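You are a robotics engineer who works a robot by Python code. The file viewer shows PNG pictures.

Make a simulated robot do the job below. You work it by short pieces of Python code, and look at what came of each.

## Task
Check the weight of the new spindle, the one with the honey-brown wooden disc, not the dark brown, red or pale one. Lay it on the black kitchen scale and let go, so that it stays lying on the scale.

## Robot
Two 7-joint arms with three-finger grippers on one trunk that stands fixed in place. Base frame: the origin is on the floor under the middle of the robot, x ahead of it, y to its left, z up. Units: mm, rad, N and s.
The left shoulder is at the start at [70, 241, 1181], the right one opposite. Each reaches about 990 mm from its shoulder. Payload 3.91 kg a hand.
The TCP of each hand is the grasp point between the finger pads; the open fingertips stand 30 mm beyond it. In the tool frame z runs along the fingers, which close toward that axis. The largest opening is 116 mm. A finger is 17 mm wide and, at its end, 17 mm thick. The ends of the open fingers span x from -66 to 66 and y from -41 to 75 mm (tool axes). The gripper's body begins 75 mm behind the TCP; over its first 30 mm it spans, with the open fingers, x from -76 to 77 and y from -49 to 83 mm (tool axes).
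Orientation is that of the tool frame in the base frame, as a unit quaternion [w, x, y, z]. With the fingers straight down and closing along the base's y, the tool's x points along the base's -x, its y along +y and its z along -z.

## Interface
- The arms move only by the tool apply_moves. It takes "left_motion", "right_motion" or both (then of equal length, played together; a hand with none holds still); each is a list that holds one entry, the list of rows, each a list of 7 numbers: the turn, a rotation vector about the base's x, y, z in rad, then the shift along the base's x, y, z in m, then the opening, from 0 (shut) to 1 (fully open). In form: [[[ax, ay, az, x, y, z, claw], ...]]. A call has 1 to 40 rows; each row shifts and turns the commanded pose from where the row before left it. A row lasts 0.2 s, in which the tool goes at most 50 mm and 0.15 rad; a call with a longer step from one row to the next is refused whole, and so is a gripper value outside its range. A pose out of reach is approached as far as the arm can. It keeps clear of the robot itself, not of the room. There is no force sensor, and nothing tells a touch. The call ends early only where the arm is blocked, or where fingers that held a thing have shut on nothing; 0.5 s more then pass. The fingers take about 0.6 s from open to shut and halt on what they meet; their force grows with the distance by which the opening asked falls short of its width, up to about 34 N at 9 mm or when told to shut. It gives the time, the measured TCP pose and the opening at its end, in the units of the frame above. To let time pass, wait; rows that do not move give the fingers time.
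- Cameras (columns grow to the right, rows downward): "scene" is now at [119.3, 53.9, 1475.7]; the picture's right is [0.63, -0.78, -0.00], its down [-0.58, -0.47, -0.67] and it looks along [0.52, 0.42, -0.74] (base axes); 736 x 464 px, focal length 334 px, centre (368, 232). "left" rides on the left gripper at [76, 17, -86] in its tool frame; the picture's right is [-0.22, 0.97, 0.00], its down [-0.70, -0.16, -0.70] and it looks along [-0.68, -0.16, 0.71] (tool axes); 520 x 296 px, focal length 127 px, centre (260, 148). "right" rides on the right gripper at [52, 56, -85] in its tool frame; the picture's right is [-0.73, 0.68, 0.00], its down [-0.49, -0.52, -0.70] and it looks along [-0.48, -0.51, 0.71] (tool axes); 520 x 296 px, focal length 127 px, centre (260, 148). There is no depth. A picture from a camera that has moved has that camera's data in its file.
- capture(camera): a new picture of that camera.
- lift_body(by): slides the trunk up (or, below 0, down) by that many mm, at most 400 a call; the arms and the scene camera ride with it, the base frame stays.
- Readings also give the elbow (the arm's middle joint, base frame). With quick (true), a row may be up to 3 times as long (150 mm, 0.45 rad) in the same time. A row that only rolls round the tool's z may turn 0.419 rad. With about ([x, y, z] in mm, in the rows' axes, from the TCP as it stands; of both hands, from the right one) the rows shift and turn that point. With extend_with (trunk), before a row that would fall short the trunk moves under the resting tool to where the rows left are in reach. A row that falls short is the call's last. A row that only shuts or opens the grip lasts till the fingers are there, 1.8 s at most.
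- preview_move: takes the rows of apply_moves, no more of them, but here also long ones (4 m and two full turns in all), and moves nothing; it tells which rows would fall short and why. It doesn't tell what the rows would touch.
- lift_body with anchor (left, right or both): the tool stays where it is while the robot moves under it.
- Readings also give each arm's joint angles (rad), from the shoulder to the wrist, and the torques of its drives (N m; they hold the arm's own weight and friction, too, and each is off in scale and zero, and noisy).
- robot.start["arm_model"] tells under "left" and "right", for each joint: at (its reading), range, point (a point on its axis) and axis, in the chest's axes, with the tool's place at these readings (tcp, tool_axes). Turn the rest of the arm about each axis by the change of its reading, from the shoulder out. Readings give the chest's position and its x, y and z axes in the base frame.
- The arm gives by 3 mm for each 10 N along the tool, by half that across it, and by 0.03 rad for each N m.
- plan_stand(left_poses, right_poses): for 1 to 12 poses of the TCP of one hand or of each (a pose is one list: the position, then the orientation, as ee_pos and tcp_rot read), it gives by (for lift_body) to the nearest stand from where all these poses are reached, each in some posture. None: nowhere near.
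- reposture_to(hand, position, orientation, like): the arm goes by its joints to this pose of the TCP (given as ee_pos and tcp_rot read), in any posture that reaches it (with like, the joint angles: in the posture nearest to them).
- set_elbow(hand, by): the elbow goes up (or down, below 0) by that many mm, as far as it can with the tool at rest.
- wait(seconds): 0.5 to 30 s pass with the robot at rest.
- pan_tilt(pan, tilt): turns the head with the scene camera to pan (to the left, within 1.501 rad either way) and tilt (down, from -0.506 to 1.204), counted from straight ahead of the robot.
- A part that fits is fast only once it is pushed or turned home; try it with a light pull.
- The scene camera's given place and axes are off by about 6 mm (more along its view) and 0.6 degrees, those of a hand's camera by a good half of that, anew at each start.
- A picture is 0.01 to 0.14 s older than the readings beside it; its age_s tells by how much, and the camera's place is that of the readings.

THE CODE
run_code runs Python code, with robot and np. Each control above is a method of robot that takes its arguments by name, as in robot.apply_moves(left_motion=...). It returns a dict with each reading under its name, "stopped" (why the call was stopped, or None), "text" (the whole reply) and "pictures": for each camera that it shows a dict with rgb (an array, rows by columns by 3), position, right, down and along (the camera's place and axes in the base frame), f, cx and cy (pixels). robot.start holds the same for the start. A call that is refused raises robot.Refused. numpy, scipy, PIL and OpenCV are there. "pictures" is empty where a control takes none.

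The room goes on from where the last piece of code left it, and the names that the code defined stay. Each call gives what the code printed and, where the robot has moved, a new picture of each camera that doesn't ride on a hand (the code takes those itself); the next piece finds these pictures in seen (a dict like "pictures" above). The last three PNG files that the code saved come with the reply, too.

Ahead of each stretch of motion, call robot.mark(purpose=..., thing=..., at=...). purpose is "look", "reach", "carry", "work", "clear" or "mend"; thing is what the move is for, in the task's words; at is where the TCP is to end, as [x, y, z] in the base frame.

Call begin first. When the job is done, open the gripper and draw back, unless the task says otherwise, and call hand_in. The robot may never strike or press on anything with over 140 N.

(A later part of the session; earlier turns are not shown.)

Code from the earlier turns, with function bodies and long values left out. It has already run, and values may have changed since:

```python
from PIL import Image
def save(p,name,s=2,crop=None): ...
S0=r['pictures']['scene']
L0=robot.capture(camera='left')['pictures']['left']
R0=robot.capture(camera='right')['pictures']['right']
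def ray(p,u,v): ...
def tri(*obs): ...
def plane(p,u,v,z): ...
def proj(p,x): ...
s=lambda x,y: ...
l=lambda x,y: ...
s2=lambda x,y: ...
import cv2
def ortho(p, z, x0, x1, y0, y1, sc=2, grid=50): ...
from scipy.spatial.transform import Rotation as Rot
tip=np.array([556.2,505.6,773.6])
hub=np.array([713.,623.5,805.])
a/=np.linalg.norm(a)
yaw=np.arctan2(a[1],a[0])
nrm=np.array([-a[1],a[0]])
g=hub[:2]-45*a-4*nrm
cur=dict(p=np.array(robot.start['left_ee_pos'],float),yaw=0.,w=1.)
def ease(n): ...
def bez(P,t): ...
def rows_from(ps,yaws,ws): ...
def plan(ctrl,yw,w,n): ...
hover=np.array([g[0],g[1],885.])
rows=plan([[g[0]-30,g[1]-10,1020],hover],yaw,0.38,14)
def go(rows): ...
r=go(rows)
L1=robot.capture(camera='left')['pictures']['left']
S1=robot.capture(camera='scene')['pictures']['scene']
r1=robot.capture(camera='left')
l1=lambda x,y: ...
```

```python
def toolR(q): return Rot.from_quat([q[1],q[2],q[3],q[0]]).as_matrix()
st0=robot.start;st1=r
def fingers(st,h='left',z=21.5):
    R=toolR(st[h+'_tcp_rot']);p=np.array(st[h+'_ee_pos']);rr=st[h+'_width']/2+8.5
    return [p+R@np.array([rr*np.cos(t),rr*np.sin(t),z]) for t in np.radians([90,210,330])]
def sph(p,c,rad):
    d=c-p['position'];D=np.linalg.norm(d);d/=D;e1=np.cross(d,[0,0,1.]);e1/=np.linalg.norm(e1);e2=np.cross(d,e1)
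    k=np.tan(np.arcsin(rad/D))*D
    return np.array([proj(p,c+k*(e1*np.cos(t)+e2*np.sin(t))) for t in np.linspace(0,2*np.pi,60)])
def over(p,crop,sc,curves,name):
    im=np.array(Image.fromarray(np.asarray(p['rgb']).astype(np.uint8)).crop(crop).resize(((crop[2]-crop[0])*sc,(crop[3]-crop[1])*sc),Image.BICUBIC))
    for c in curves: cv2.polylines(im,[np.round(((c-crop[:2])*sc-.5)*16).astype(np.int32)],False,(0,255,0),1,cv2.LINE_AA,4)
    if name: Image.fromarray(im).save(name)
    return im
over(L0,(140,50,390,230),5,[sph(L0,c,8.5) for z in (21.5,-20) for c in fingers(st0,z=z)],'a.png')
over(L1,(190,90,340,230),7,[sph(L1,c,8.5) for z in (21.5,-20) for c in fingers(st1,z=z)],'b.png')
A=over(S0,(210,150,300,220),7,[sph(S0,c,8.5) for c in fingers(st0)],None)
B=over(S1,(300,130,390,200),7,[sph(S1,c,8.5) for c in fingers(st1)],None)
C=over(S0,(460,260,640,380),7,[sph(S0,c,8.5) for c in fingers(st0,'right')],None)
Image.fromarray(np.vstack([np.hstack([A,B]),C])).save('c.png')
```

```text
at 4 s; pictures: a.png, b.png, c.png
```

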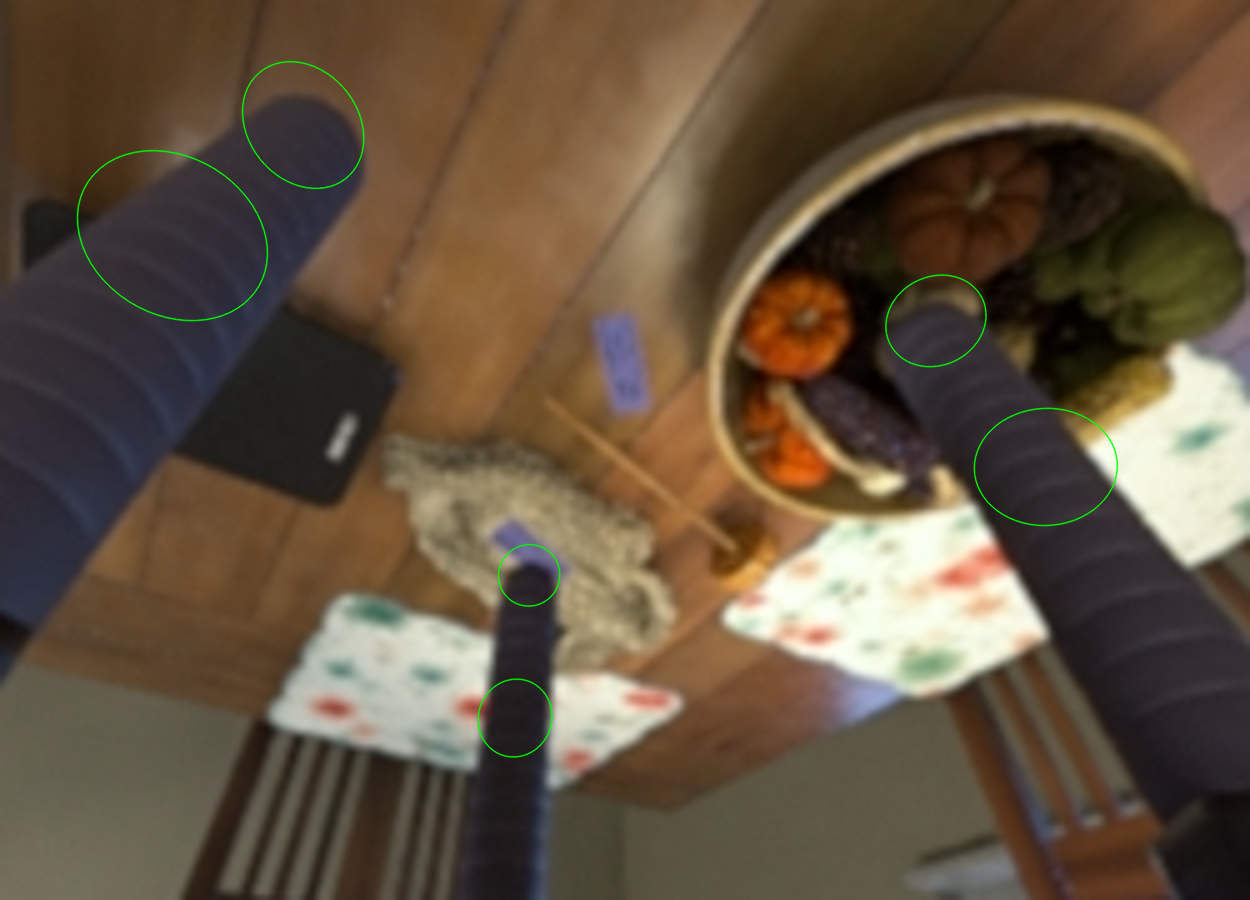

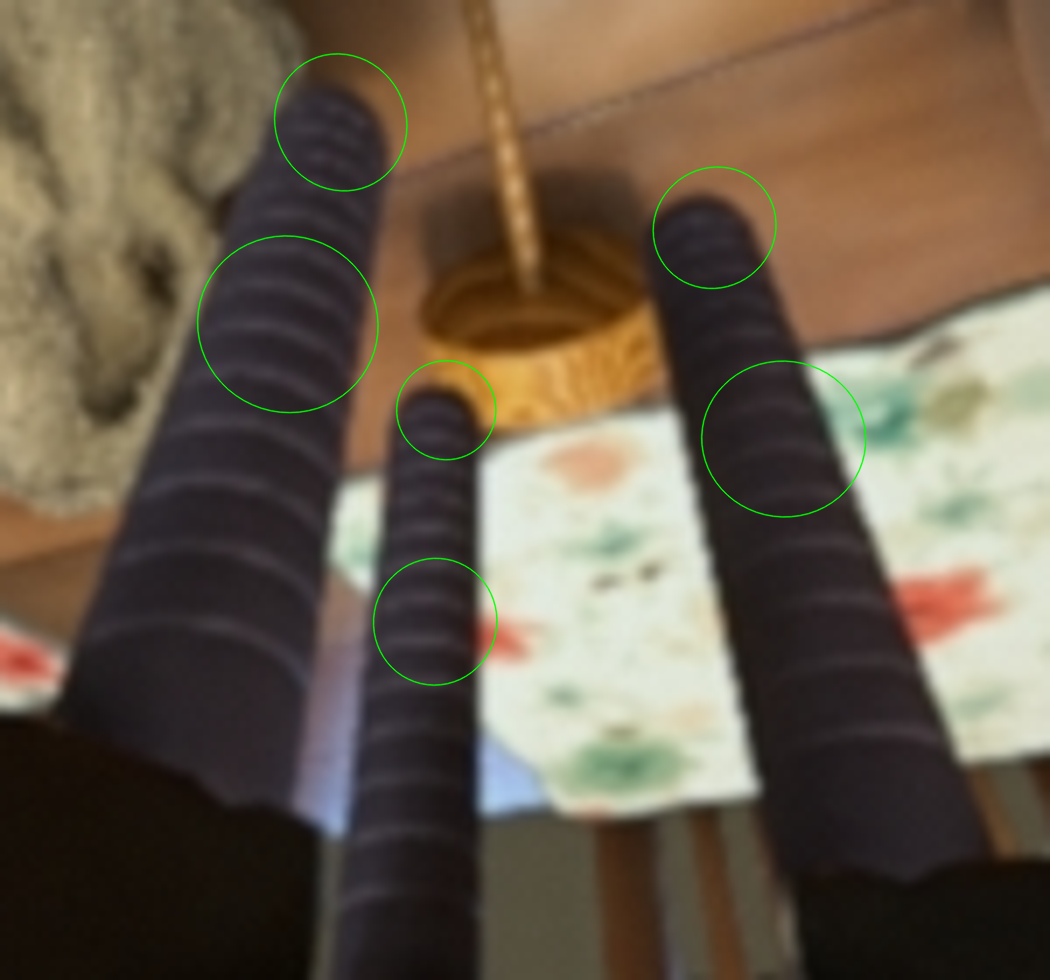

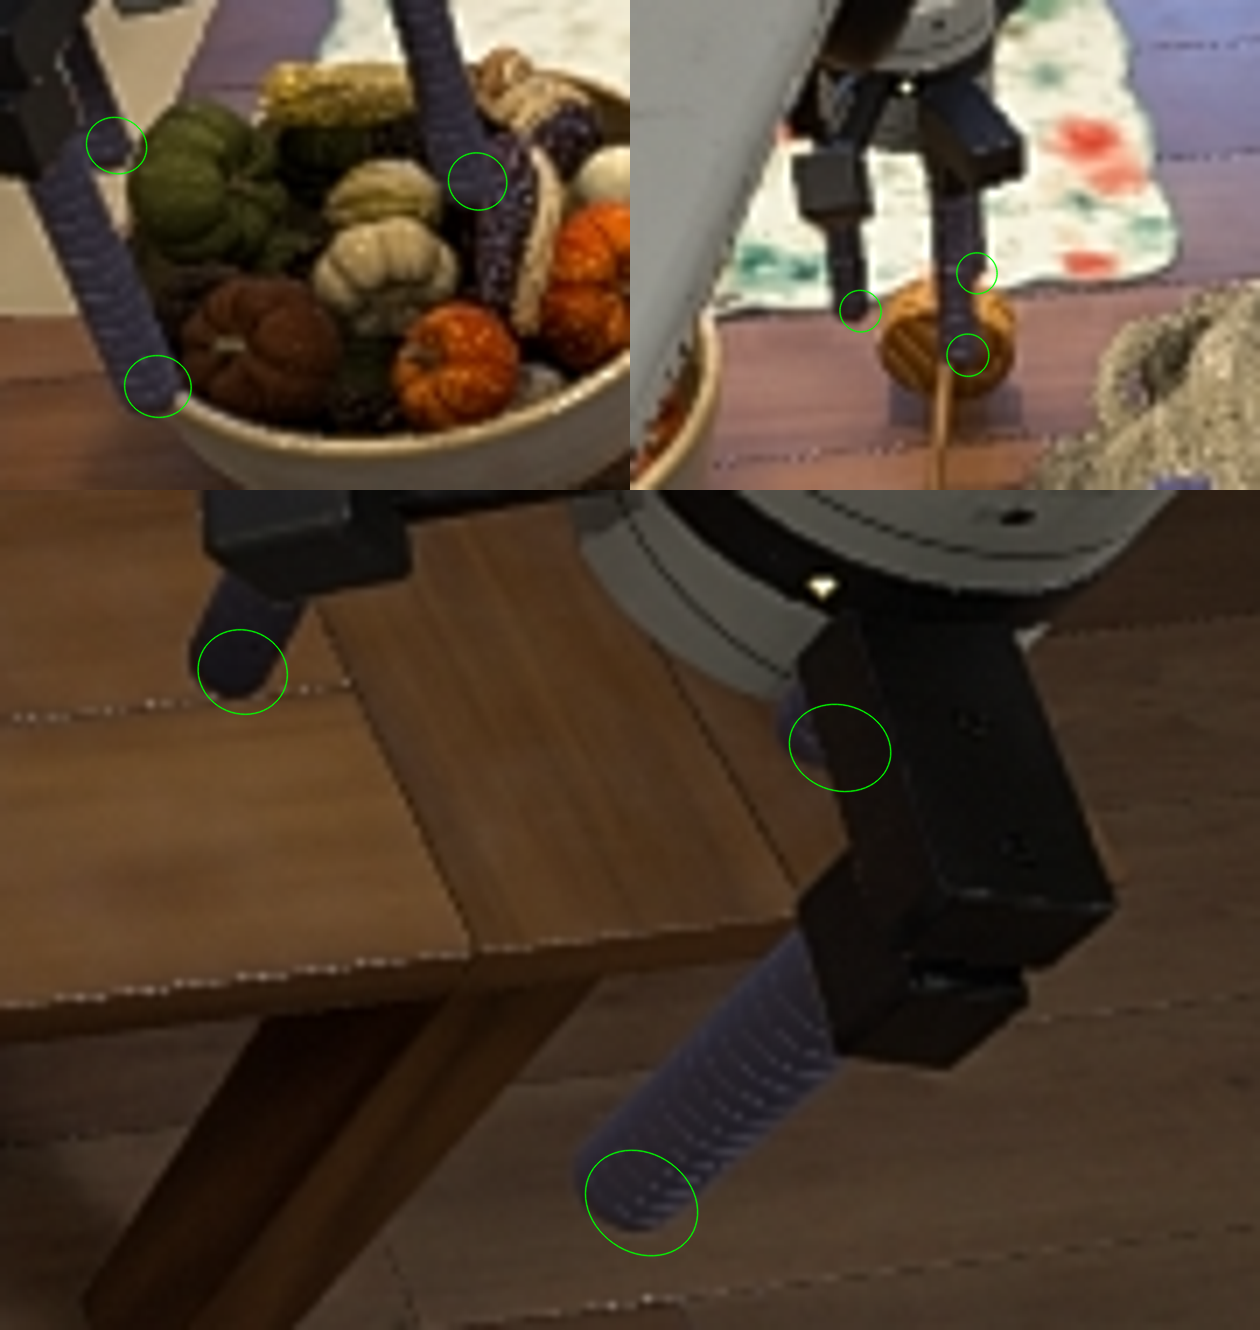

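```python
from scipy.ndimage import map_coordinates,gaussian_filter,gaussian_filter1d
def samp(p,uv):
    im=np.asarray(p['rgb']).astype(float)
    return np.stack([map_coordinates(im[...,k],[uv[...,1]-.5,uv[...,0]-.5],order=3,mode='nearest') for k in range(3)],-1)
def edge(p,c,n,h=3.5):
    t=np.arange(-h,h+.01,.1);v=samp(p,c+t[:,None]*n);v=(np.clip(v,0,255)/255)**1.5
    gr=np.linalg.norm(gaussian_filter1d(v,3,axis=0,order=1),axis=1);i=gr.argmax()
    return (c+t[i]*n,gr[i]) if 4<i<len(t)-5 else (None,0)
FE=[]
for key,p,st in (('L0',L0,st0),('L1',L1,st1)):
    for fi in range(3):
        for z in np.arange(-44,17,4):
            c=fingers(st,z=z)[fi];ax=fingers(st,z=z+1)[fi]-c
            sd=np.cross(c-p['position'],ax);sd/=np.linalg.norm(sd)
            for sg in (-1,1):
                rad=8.6-0.025*(z+30)
                e=proj(p,c+sg*rad*sd);tn=proj(p,c+sg*rad*sd+ax)-e;n=np.array([-tn[1],tn[0]]);n/=np.linalg.norm(n)
                q,gq=edge(p,e+[-1.5,3.5],n)
                if q is not None and gq>.002: FE.append((key,fi,z,q))
dots=lambda k:[np.array([q-.2,q+.2]) for kk,_,_,q in FE if kk==k]
over(L0,(130,50,400,230),5,dots('L0'),'a.png');over(L1,(60,0,420,230),4,dots('L1'),'b.png')
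save(S0,'c.png',5,(250,110,540,250))
```

```text
at 4 s; pictures: a.png, b.png, c.png
```

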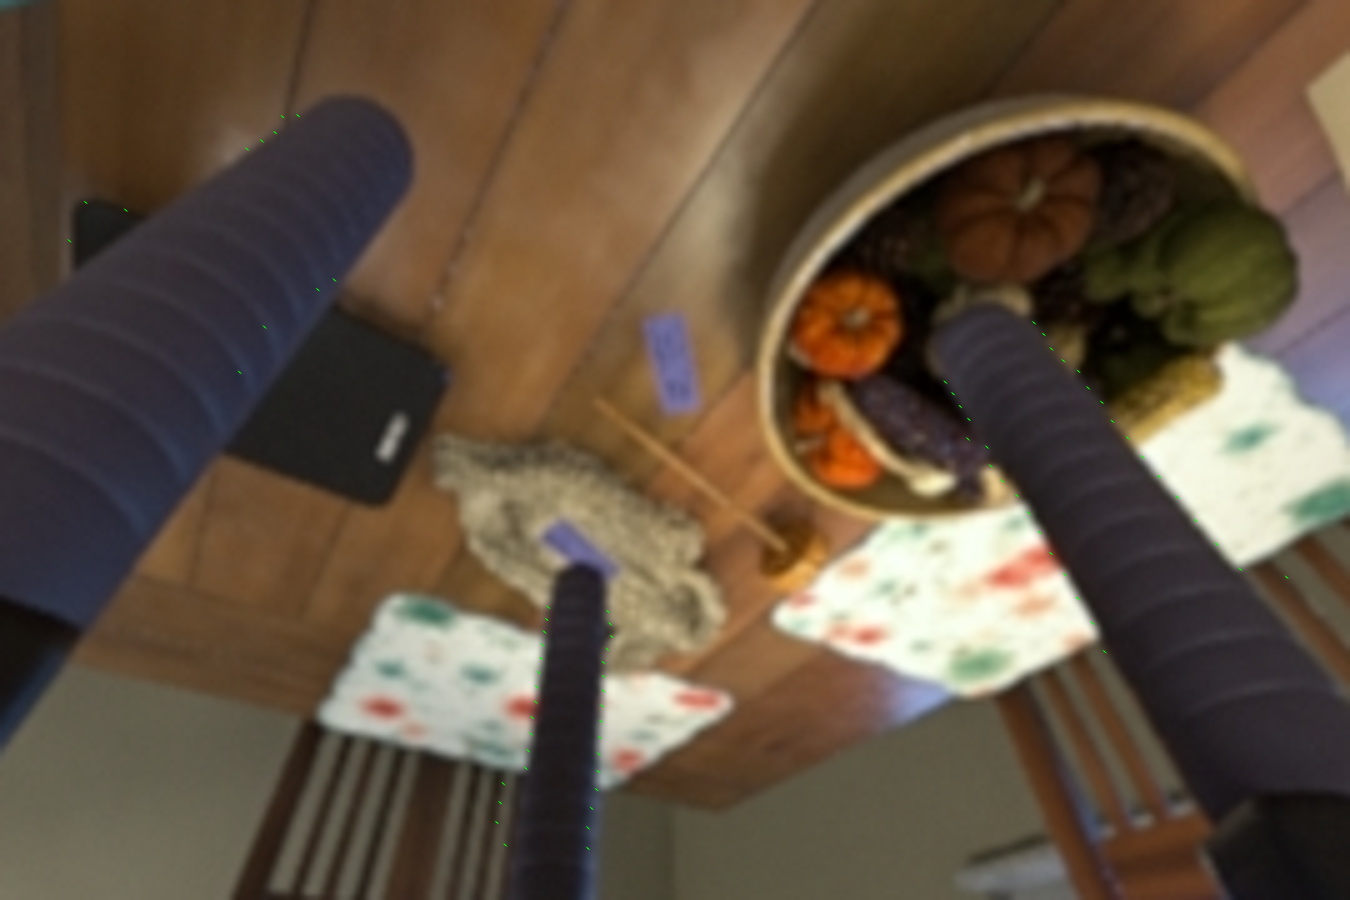

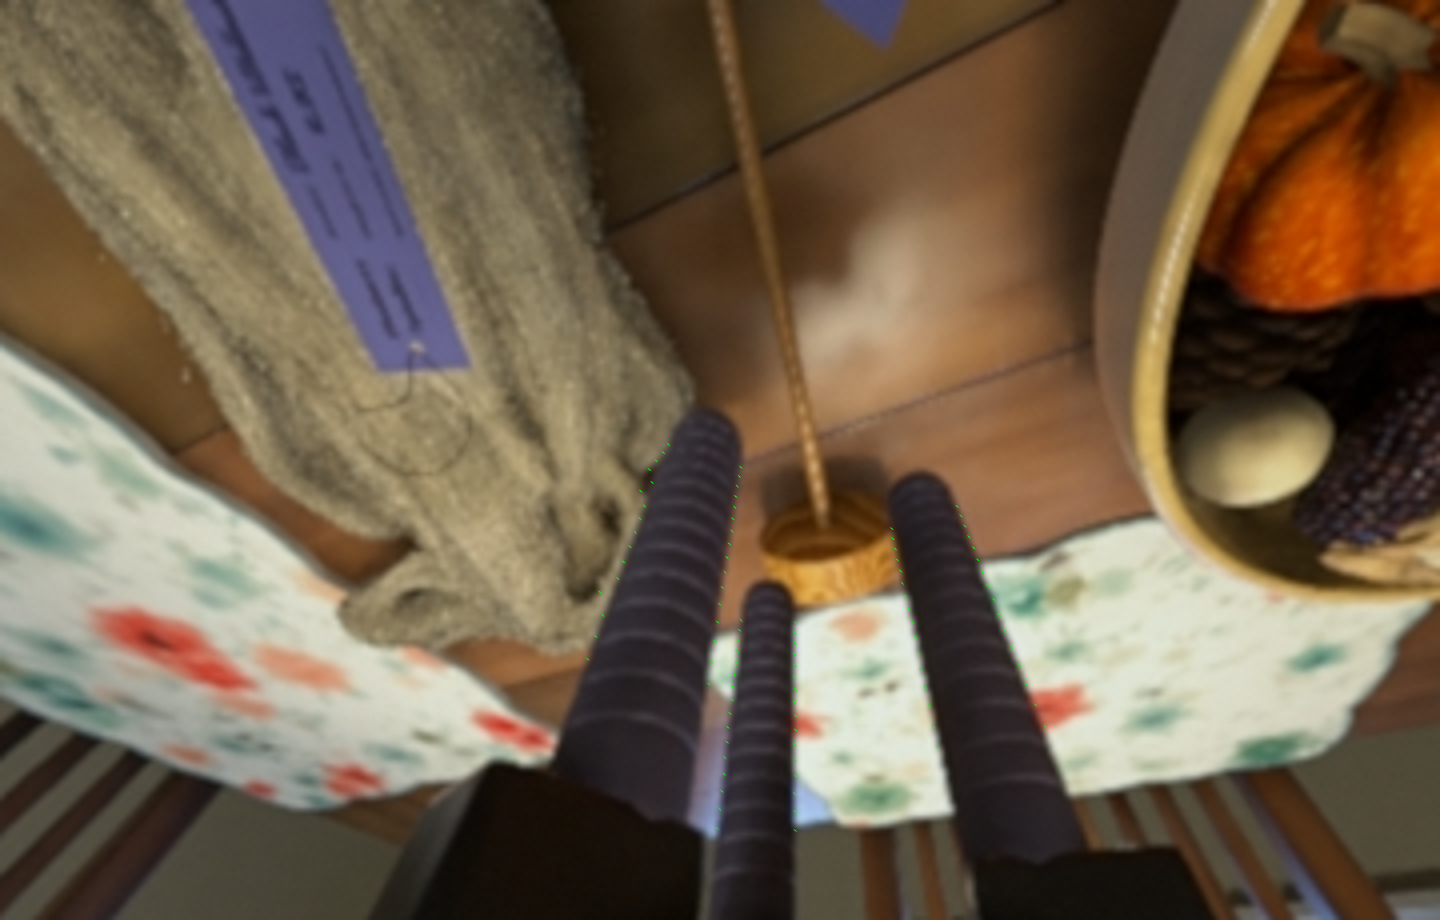

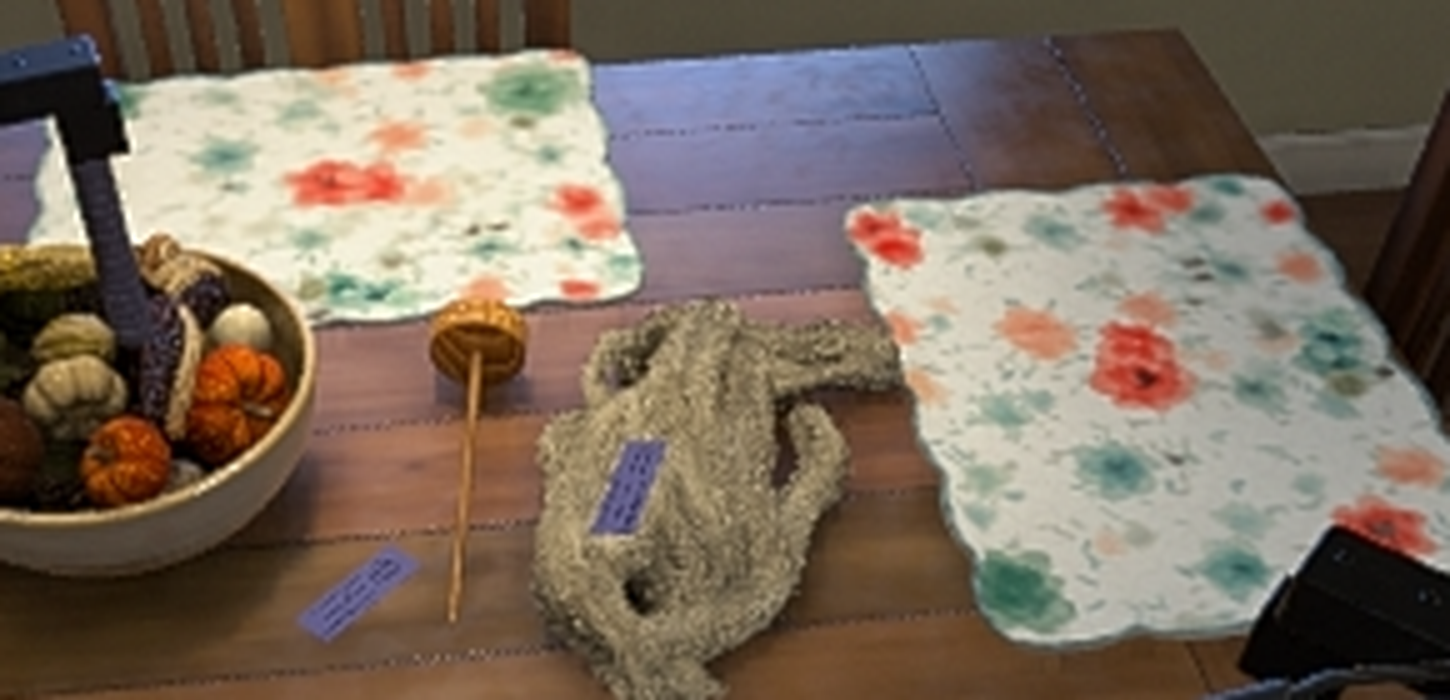

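```python
from scipy.optimize import least_squares
V={'S0':S0,'S1':S1,'L0':L0,'L1':L1,'R0':R0};ST={'L0':st0,'L1':st1,'S0':st0,'S1':st1}
a_=lambda x,y:('L0',np.array([130+x/5,50+y/5]));b_=lambda x,y:('L1',np.array([60+x/4,y/4]));c_=lambda x,y:('S0',np.array([250+x/5,110+y/5]))
r_=lambda x,y:('R0',np.array([x/2.5,y/2.5]))
K=lambda t:([k for k,v in V.items() if v is t[0]][0],np.array(t[1:],float))
PT={ # name:(height above table or None, sigma, obs)
'tip':(2,.5,[K(s(305,893)),K(l(168,237))]),
'hub':(None,.5,[K(s(364,245)),K(l(625,600)),('L1',np.array([265.8,131.5]))]),
'lab1':(0,.4,[K(s(160,703)),K(l(424,264)),b_(887,50)]),
'lab2':(0,.4,[K(s(234,752)),K(l(338,282))]),
'lab3':(0,.5,[c_(298,622),K(l(375,25))]),
'lab4':(0,.5,[c_(327,643),K(l(280,43))]),
'ylab1':(None,.5,[c_(627,441),b_(471,367)]),
'ylab2':(None,.5,[c_(666,441),b_(378,373)]),
'egg':(None,1,[c_(241,331),b_(1256,448),a_(931,480)]),
'redc':(2,.6,[c_(1146,378),b_(152,638),r_(1052,299)]),
'peach':(2,.8,[c_(1037,332),b_(300,667),r_(1117,265)]),
'teal':(2,.8,[c_(1115,468),a_(481,674),r_(1015,272),b_(20,523)]),
'green':(2,.8,[c_(1020,590),a_(424,611),r_(993,211)]),
'red2':(2,.8,[c_(886,239),a_(701,699),b_(513,731)]),
'red3':(2,.8,[c_(1277,212),b_(260,790)]),
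'green2':(2,.8,[c_(530,90),a_(978,663),b_(875,796)]),
'teal2':(2,.8,[c_(224,155),a_(1248,437),b_(1316,657)]),
'dots':(2,.6,[c_(486,228),a_(901,592),b_(879,689)]),
'peach2':(2,.8,[c_(486,291),a_(852,568),b_(856,626)]),
'red4':(2,.6,[c_(579,289),a_(800,600)]),
'logo':(None,.5,[K(s2(372,180)),a_(393,437)]),
'btn':(None,.6,[K(s2(688,708)),r_(821,17)]),
'corner':(0,1,[c_(1178,29),a_(722,811)]),
'corner2':(0,1,[('S1',np.array([154.,195.5])),a_(1308,90)]),
}
FE2=[f for f in FE if f[0]=='L1' or (f[1]==0 and f[2]>-30) or (f[1]==1 and f[2]>-28)]
for xy in [(0,325),(100,255),(145,218),(250,155),(350,275),(300,343),(230,440),(150,540)]: FE2.append(('L0',2,None,a_(*xy)[1]))
TIPS=[('L0',2,a_(355,96)[1]),('L0',2,a_(400,120)[1]),('L0',0,a_(980,301)[1]),('L0',1,a_(578,562)[1]),('L1',2,np.array([190+328/7,90+88/7])),('L1',0,np.array([190+705/7,90+197/7])),('L1',1,np.array([190+435/7,90+386/7]))]
SC=[('S0','left',0,(210+106/7,150+141/7)),('S0','left',2,(210+150/7,150+383/7)),('S1','left',0,(300+221/7,130+306/7)),('S1','left',2,(300+331/7,130+352/7)),('S0','right',0,(460+232/7,260+173/7)),('S0','right',2,(460+630/7,260+702/7))]
SEAM=[[b_(610,231),b_(900,88),b_(1060,4),K(s(10,698)),K(s(500,652)),a_(815,0),a_(620,298)],[b_(750,459),b_(1088,345),b_(185,449),K(s(10,436)),K(s(520,391))]]
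def adj(p,d):
    B=np.stack([p['right'],p['down'],p['along']],1);B2=B@Rot.from_rotvec(d[3:6]).as_matrix()
    q=dict(p);q.update(position=p['position']+B@d[:3],right=B2[:,0],down=B2[:,1],along=B2[:,2]);return q
def solve(verbose=True):
    names=list(PT)
    def cams(x): return {k:adj(v,x[{'S':0,'L':6,'R':12}[k[0]]:][:6]) for k,v in V.items()}
    F={k:(fingers(ST[k],z=0),toolR(ST[k]['left_tcp_rot'])[:,2]) for k in ST}
    def res(x,show=False):
        C=cams(x);zt=x[18];r0,r1_,r2,zc,rt=x[19:24];out=[]
        out+=list(x[0:6]/[4,4,7,.007,.007,.007])+list(x[6:12]/[2.3,2.3,3.5,.004,.004,.004])+list(x[12:18]/[2.3,2.3,3.5,.004,.004,.004])
        out+=[(zc+rt-30)/.7,(rt-7)/.7]
        for i,n in enumerate(names):
            X=x[27+3*i:30+3*i];h,sg,obs=PT[n];e=[proj(C[k],X)-uv for k,uv in obs]
            out+=list(np.ravel(e)/sg)
            if h is not None: out.append((X[2]-zt-h)/.7)
            if show: print(n,X.round(1),np.round(e,1).tolist())
        out.append((x[29+3*names.index('logo')]-x[29+3*names.index('btn')])/.5)
        for k,fi,_,uv in FE2:
            o,d=ray(C[k],*uv);c=F[k][0][fi];ax=F[k][1];n=np.cross(d,ax);N=np.linalg.norm(n)
            z=np.cross(c-o,d)@n/N**2
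            out.append((abs((c-o)@n)/N-(r0+r1_*z/30+r2*(z/30)**2))/.7)
        for k,fi,uv in TIPS:
            o,d=ray(C[k],*uv);c=F[k][0][fi]+zc*F[k][1];out.append((np.linalg.norm(np.cross(c-o,d))-rt)/.5)
        for k,h,fi,uv in SC:
            e=proj(C[k],fingers(ST[k],h,zc)[fi])-uv;out+=list(e/.7)
            if show: print(k,h,e.round(1))
        for j,sm in enumerate(SEAM):
            for k,uv in sm:
                X=plane(C[k],*uv,zt);out.append((X[0]*np.cos(x[24])+X[1]*np.sin(x[24])-x[25+j])/1.2)
        return np.array(out)
    x0=np.r_[np.zeros(18),771,8,0,0,23,7,.78,820,930,np.ravel([tri(*[(V[k],*uv) for k,uv in PT[n][2]])[0] for n in names])]
    so=least_squares(res,x0,loss='soft_l1',x_scale='jac');x=so.x
    res(x,verbose);cov=np.linalg.inv(so.jac.T@so.jac)
    np.set_printoptions(suppress=True);print(x[:27].round(4),'sd zt',cov[18,18]**.5,'cost',so.cost,len(so.fun))
    return cams(x),x,{n:x[27+3*i:30+3*i] for i,n in enumerate(names)}
C,xx,P3=solve()
```

```text
tip [559.2 506.3 763.7] [[0.1, 0.2], [0.2, 0.1]]
hub [720.4 624.1 796.4] [[0.2, -0.2], [-0.0, -0.1], [0.1, -0.1]]
lab1 [586.3 580.3 761.6] [[-0.4, -0.4], [0.3, -0.5], [-0.3, -0.0]]
lab2 [585.6 552.4 761.6] [[0.2, -0.2], [-0.0, -0.7]]
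lab3 [506.6 579.  761.4] [[-0.4, -0.1], [-0.3, 0.3]]
lab4 [505.4 553.6 761.6] [[-0.1, 0.1], [0.0, 0.2]]
ylab1 [702.4 491.9 806.9] [[-0.1, 0.1], [-0.0, 0.1]]
ylab2 [711.1 469.4 814.2] [[0.1, -0.1], [0.0, -0.0]]
egg [618.8 721.6 829.3] [[0.8, 0.0], [0.2, 0.4], [-0.5, -2.3]]
redc [990.7 291.2 763.8] [[-0.6, 0.4], [0.2, 0.6], [-2.2, 0.0]]
peach [991.1 366.8 763.4] [[0.3, 0.5], [-0.4, 0.7], [0.5, -0.3]]
teal [902.6 267.3 763.6] [[-0.1, 0.6], [0.3, 0.1], [0.2, 0.3], [-0.0, 0.1]]
green [777.7 263.5 763.6] [[0.2, 0.5], [1.0, 0.6], [-0.1, -0.2]]
red2 [1018.6  501.7  763.6] [[0.1, 0.2], [-0.1, -0.1], [0.2, 0.1]]
red3 [1217.5  296.1  763.7] [[0.3, 0.3], [0.3, -0.2]]
green2 [1011.9  822.5  763.6] [[0.4, 0.8], [0.1, 0.1], [0.4, 0.5]]
teal2 [710.3 982.7 763.6] [[-24.6, 8.8], [-0.2, 0.3], [-0.2, 0.7]]
dots [854.7 733.9 763.6] [[0.2, 0.4], [0.5, 0.3], [0.0, -0.1]]
peach2 [802.  687.2 763.6] [[0.5, 0.0], [0.5, -0.1], [0.1, -0.2]]
red4 [841.1 637.4 763.7] [[0.4, 0.3], [0.7, -0.2]]
logo [549.6 354.9 777.6] [[-0.1, 0.3], [0.1, 0.3]]
btn [466.9 191.8 777.5] [[0.5, 0.2], [0.3, -0.2]]
corner [1413.8  466.1  761.6] [[-0.1, -0.1], [-0.3, 0.3]]
corner2 [454.8 917.8 761.6] [[67.8, -0.7], [0.1, -1.2]]
S0 left [-0.3  1.4]
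S0 left [-0.2  1.5]
S1 left [-0.1 -0.4]
S1 left [-0.4 -0.8]
S0 right [ 0.1 -0.1]
S0 right [ 0.1 -0.5]
[  1.9331  -4.7511  -0.71    -0.0098   0.0004   0.0116   1.6828  -3.982
  -0.0913  -0.0001  -0.0015   0.005    0.805   -1.7233  -6.598    0.005
  -0.0004   0.0003 761.5772   8.2104   0.0933   0.0931  21.9739   7.8976
   0.7865 830.2155 926.4972] sd zt 1.549185904865861 cost 451.5471540239441 342
at 4 s; pictures: none, as the robot has not moved
```

```python
PT.pop('corner2');PT.pop('egg');PT['teal2']=(2,.8,[a_(1248,437),b_(1316,657)])
C,xx,P3=solve(False);zt=xx[18]
tip,hub=P3['tip'],P3['hub'];print(tip,hub,P3['logo'],P3['btn'],np.linalg.norm(hub-tip))
ax=(hub-tip)/np.linalg.norm(hub-tip)
def circ(c,ax,R):
    e1=np.cross(ax,[0,0,1.]);e1/=np.linalg.norm(e1);e2=np.cross(ax,e1)
    return [c+R*(e1*np.cos(t)+e2*np.sin(t)) for t in np.linspace(0,2*np.pi,60)]
def model(p,tip,hub,R=31.5,T=22):
    ax=(hub-tip)/np.linalg.norm(hub-tip)
    return [np.array([proj(p,x) for x in cc]) for cc in (circ(hub,ax,R),circ(hub+T*ax,ax,R),[tip,hub])]
over(C['L1'],(200,0,320,165),6,model(C['L1'],tip,hub),'a.png');over(C['S0'],(315,160,385,245),11,model(C['S0'],tip,hub),'b.png')
Image.fromarray(np.hstack([ortho(C[k],zt,480,820,470,720,2) for k in ('S0','L0','L1')])).save('c.png')
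```

```text
[  2.0747  -4.6222  -0.8506  -0.0095   0.0002   0.0119   1.6389  -4.0929
  -0.026   -0.0007  -0.0011   0.0049   0.8082  -1.7086  -6.7478   0.005
  -0.0004   0.0003 761.5554   8.2082   0.0911   0.0929  21.9546   7.9155
   0.7858 830.5342 926.8623] sd zt 1.540944732478742 cost 341.765144258266 329
[559.39207302 506.51307096 763.64254198] [720.25822309 624.1053153  796.67985553] [549.71852977 355.07389053 777.58757253] [466.84056277 191.84191371 777.57078778] 201.98346034884773
at 4 s; pictures: a.png, b.png, c.png
```

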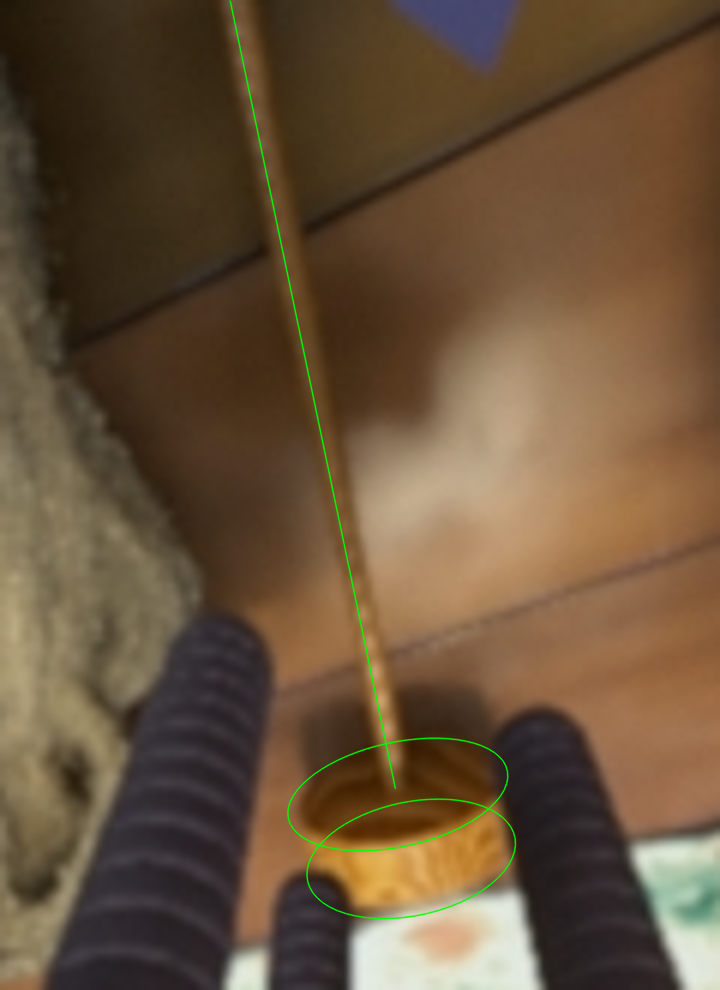

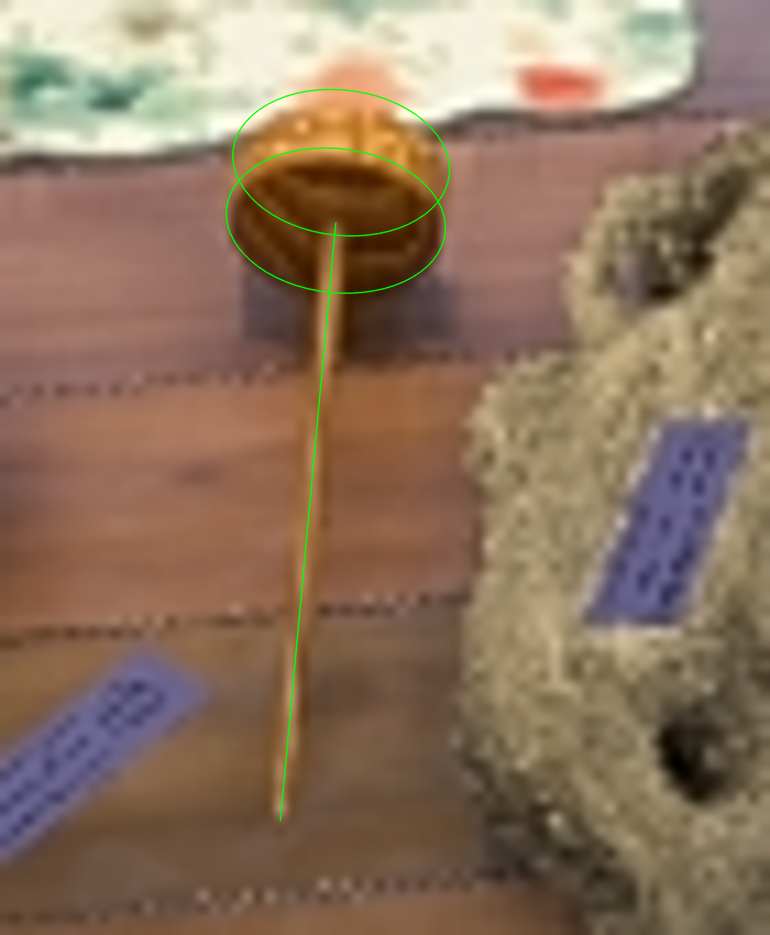

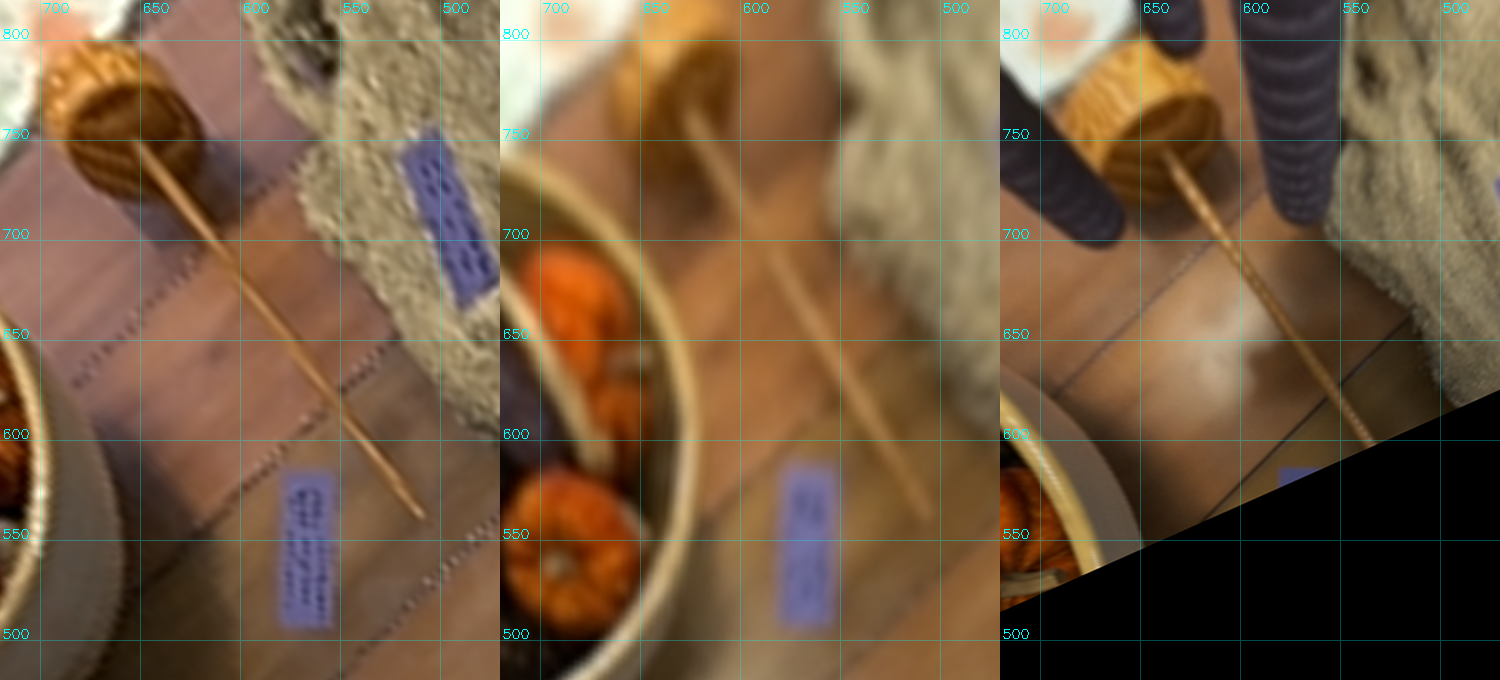

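```python
tip=np.array([559.,507.6,763.6]);hub=np.array([721.5,625.2,792.])
a=(hub-tip)[:2];a/=np.linalg.norm(a);yaw=float(np.arctan2(a[1],a[0]));nrm=np.array([-a[1],a[0]])
g=np.r_[hub[:2]-45*a-4*nrm,799.];print(g,np.degrees(yaw))
robot.mark(purpose='reach',thing='new spindle with the honey-brown disc',at=g.round(1).tolist())
st2=go(plan([[g[0],g[1],850],g],yaw,0.38,6))
L2=robot.capture(camera='left')['pictures']['left'];S2=robot.capture(camera='scene')['pictures']['scene']
cL=lambda p:adj(p,xx[6:12]);cS=lambda p:adj(p,xx[0:6])
over(L2,(130,0,400,260),4,model(cL(L2),tip,hub,29.5,21),'a.png');save(S2,'s.png',8,(295,130,395,250))
```

```text
[687.38998082 595.57726225 799.        ] 35.89297016101329
stopped None t 5.6 [687.7, 594.8, 799.4] [0.001, -0.31, 0.951, 0.002] 45.1 cmd {'p': array([687.38998082, 595.57726225, 799.        ]), 'yaw': np.float64(0.6264505076297611), 'w': np.float64(0.38)}
at 6 s; pictures: scene, a.png, s.png
```

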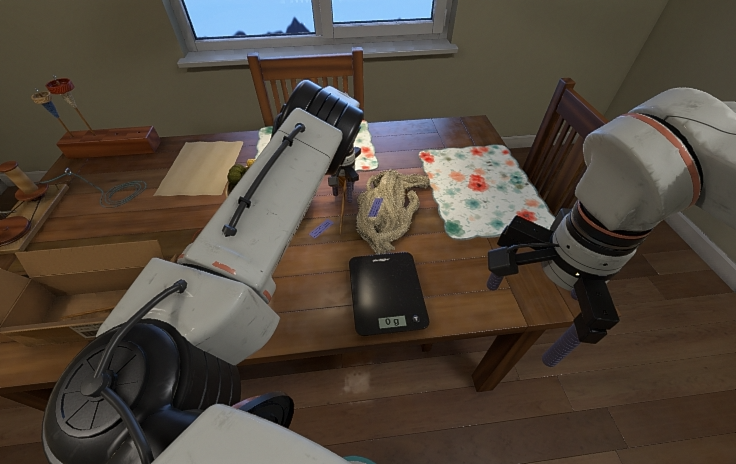

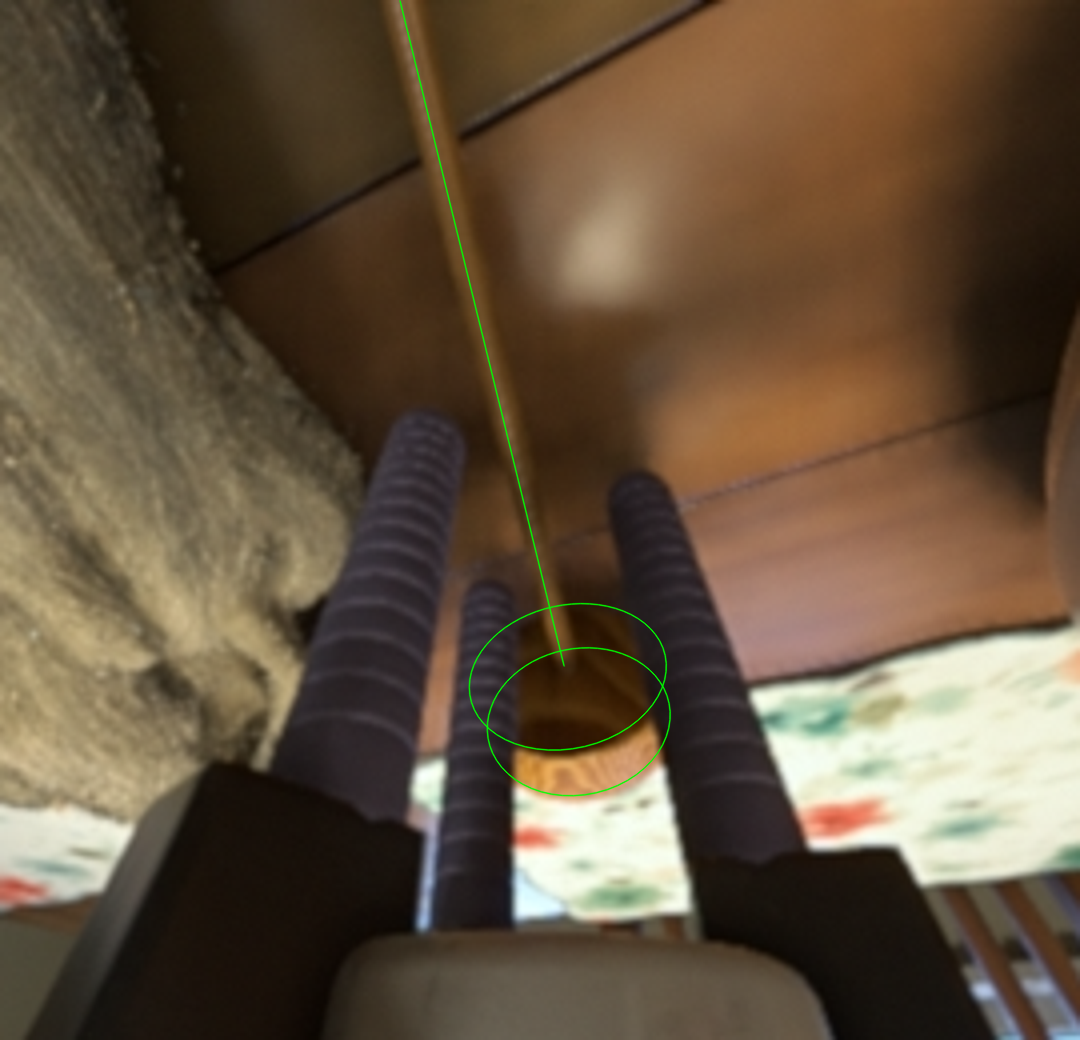

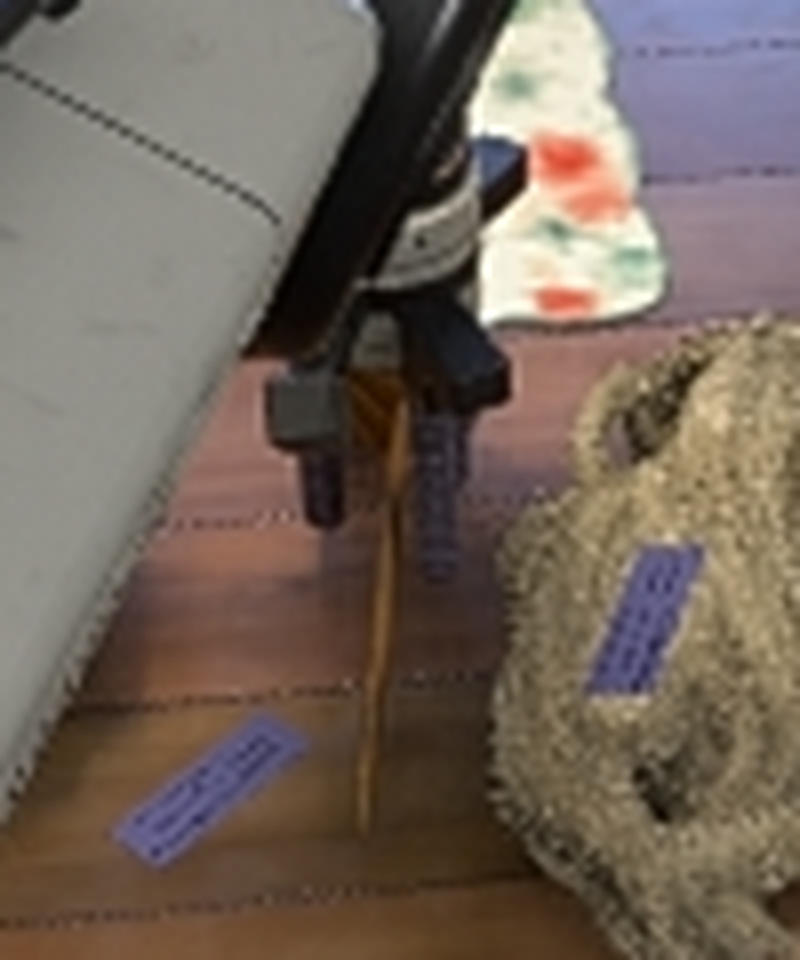

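```python
st3=go([[0,0,0,0,0,0,w] for w in (.26,.16,.08,0.0)])
L3=robot.capture(camera='left')['pictures']['left'];S3=robot.capture(camera='scene')['pictures']['scene']
over(L3,(130,0,400,260),4,model(cL(L3),tip,hub,29.5,21),'a.png');over(S3,(295,130,395,250),8,model(cS(S3),tip,hub,29.5,21),'s.png')
Image.fromarray(ortho(cS(S3),778,330,660,130,460,3)).save('c.png')
```

```text
stopped None t 7.6 [687.7, 595.1, 799.5] [-0.003, -0.31, 0.951, 0.0] 12.2 cmd {'p': array([687.38998082, 595.57726225, 799.        ]), 'yaw': np.float64(0.6264505076297611), 'w': np.float64(0.0)}
at 8 s; pictures: scene, a.png, s.png, c.png
```

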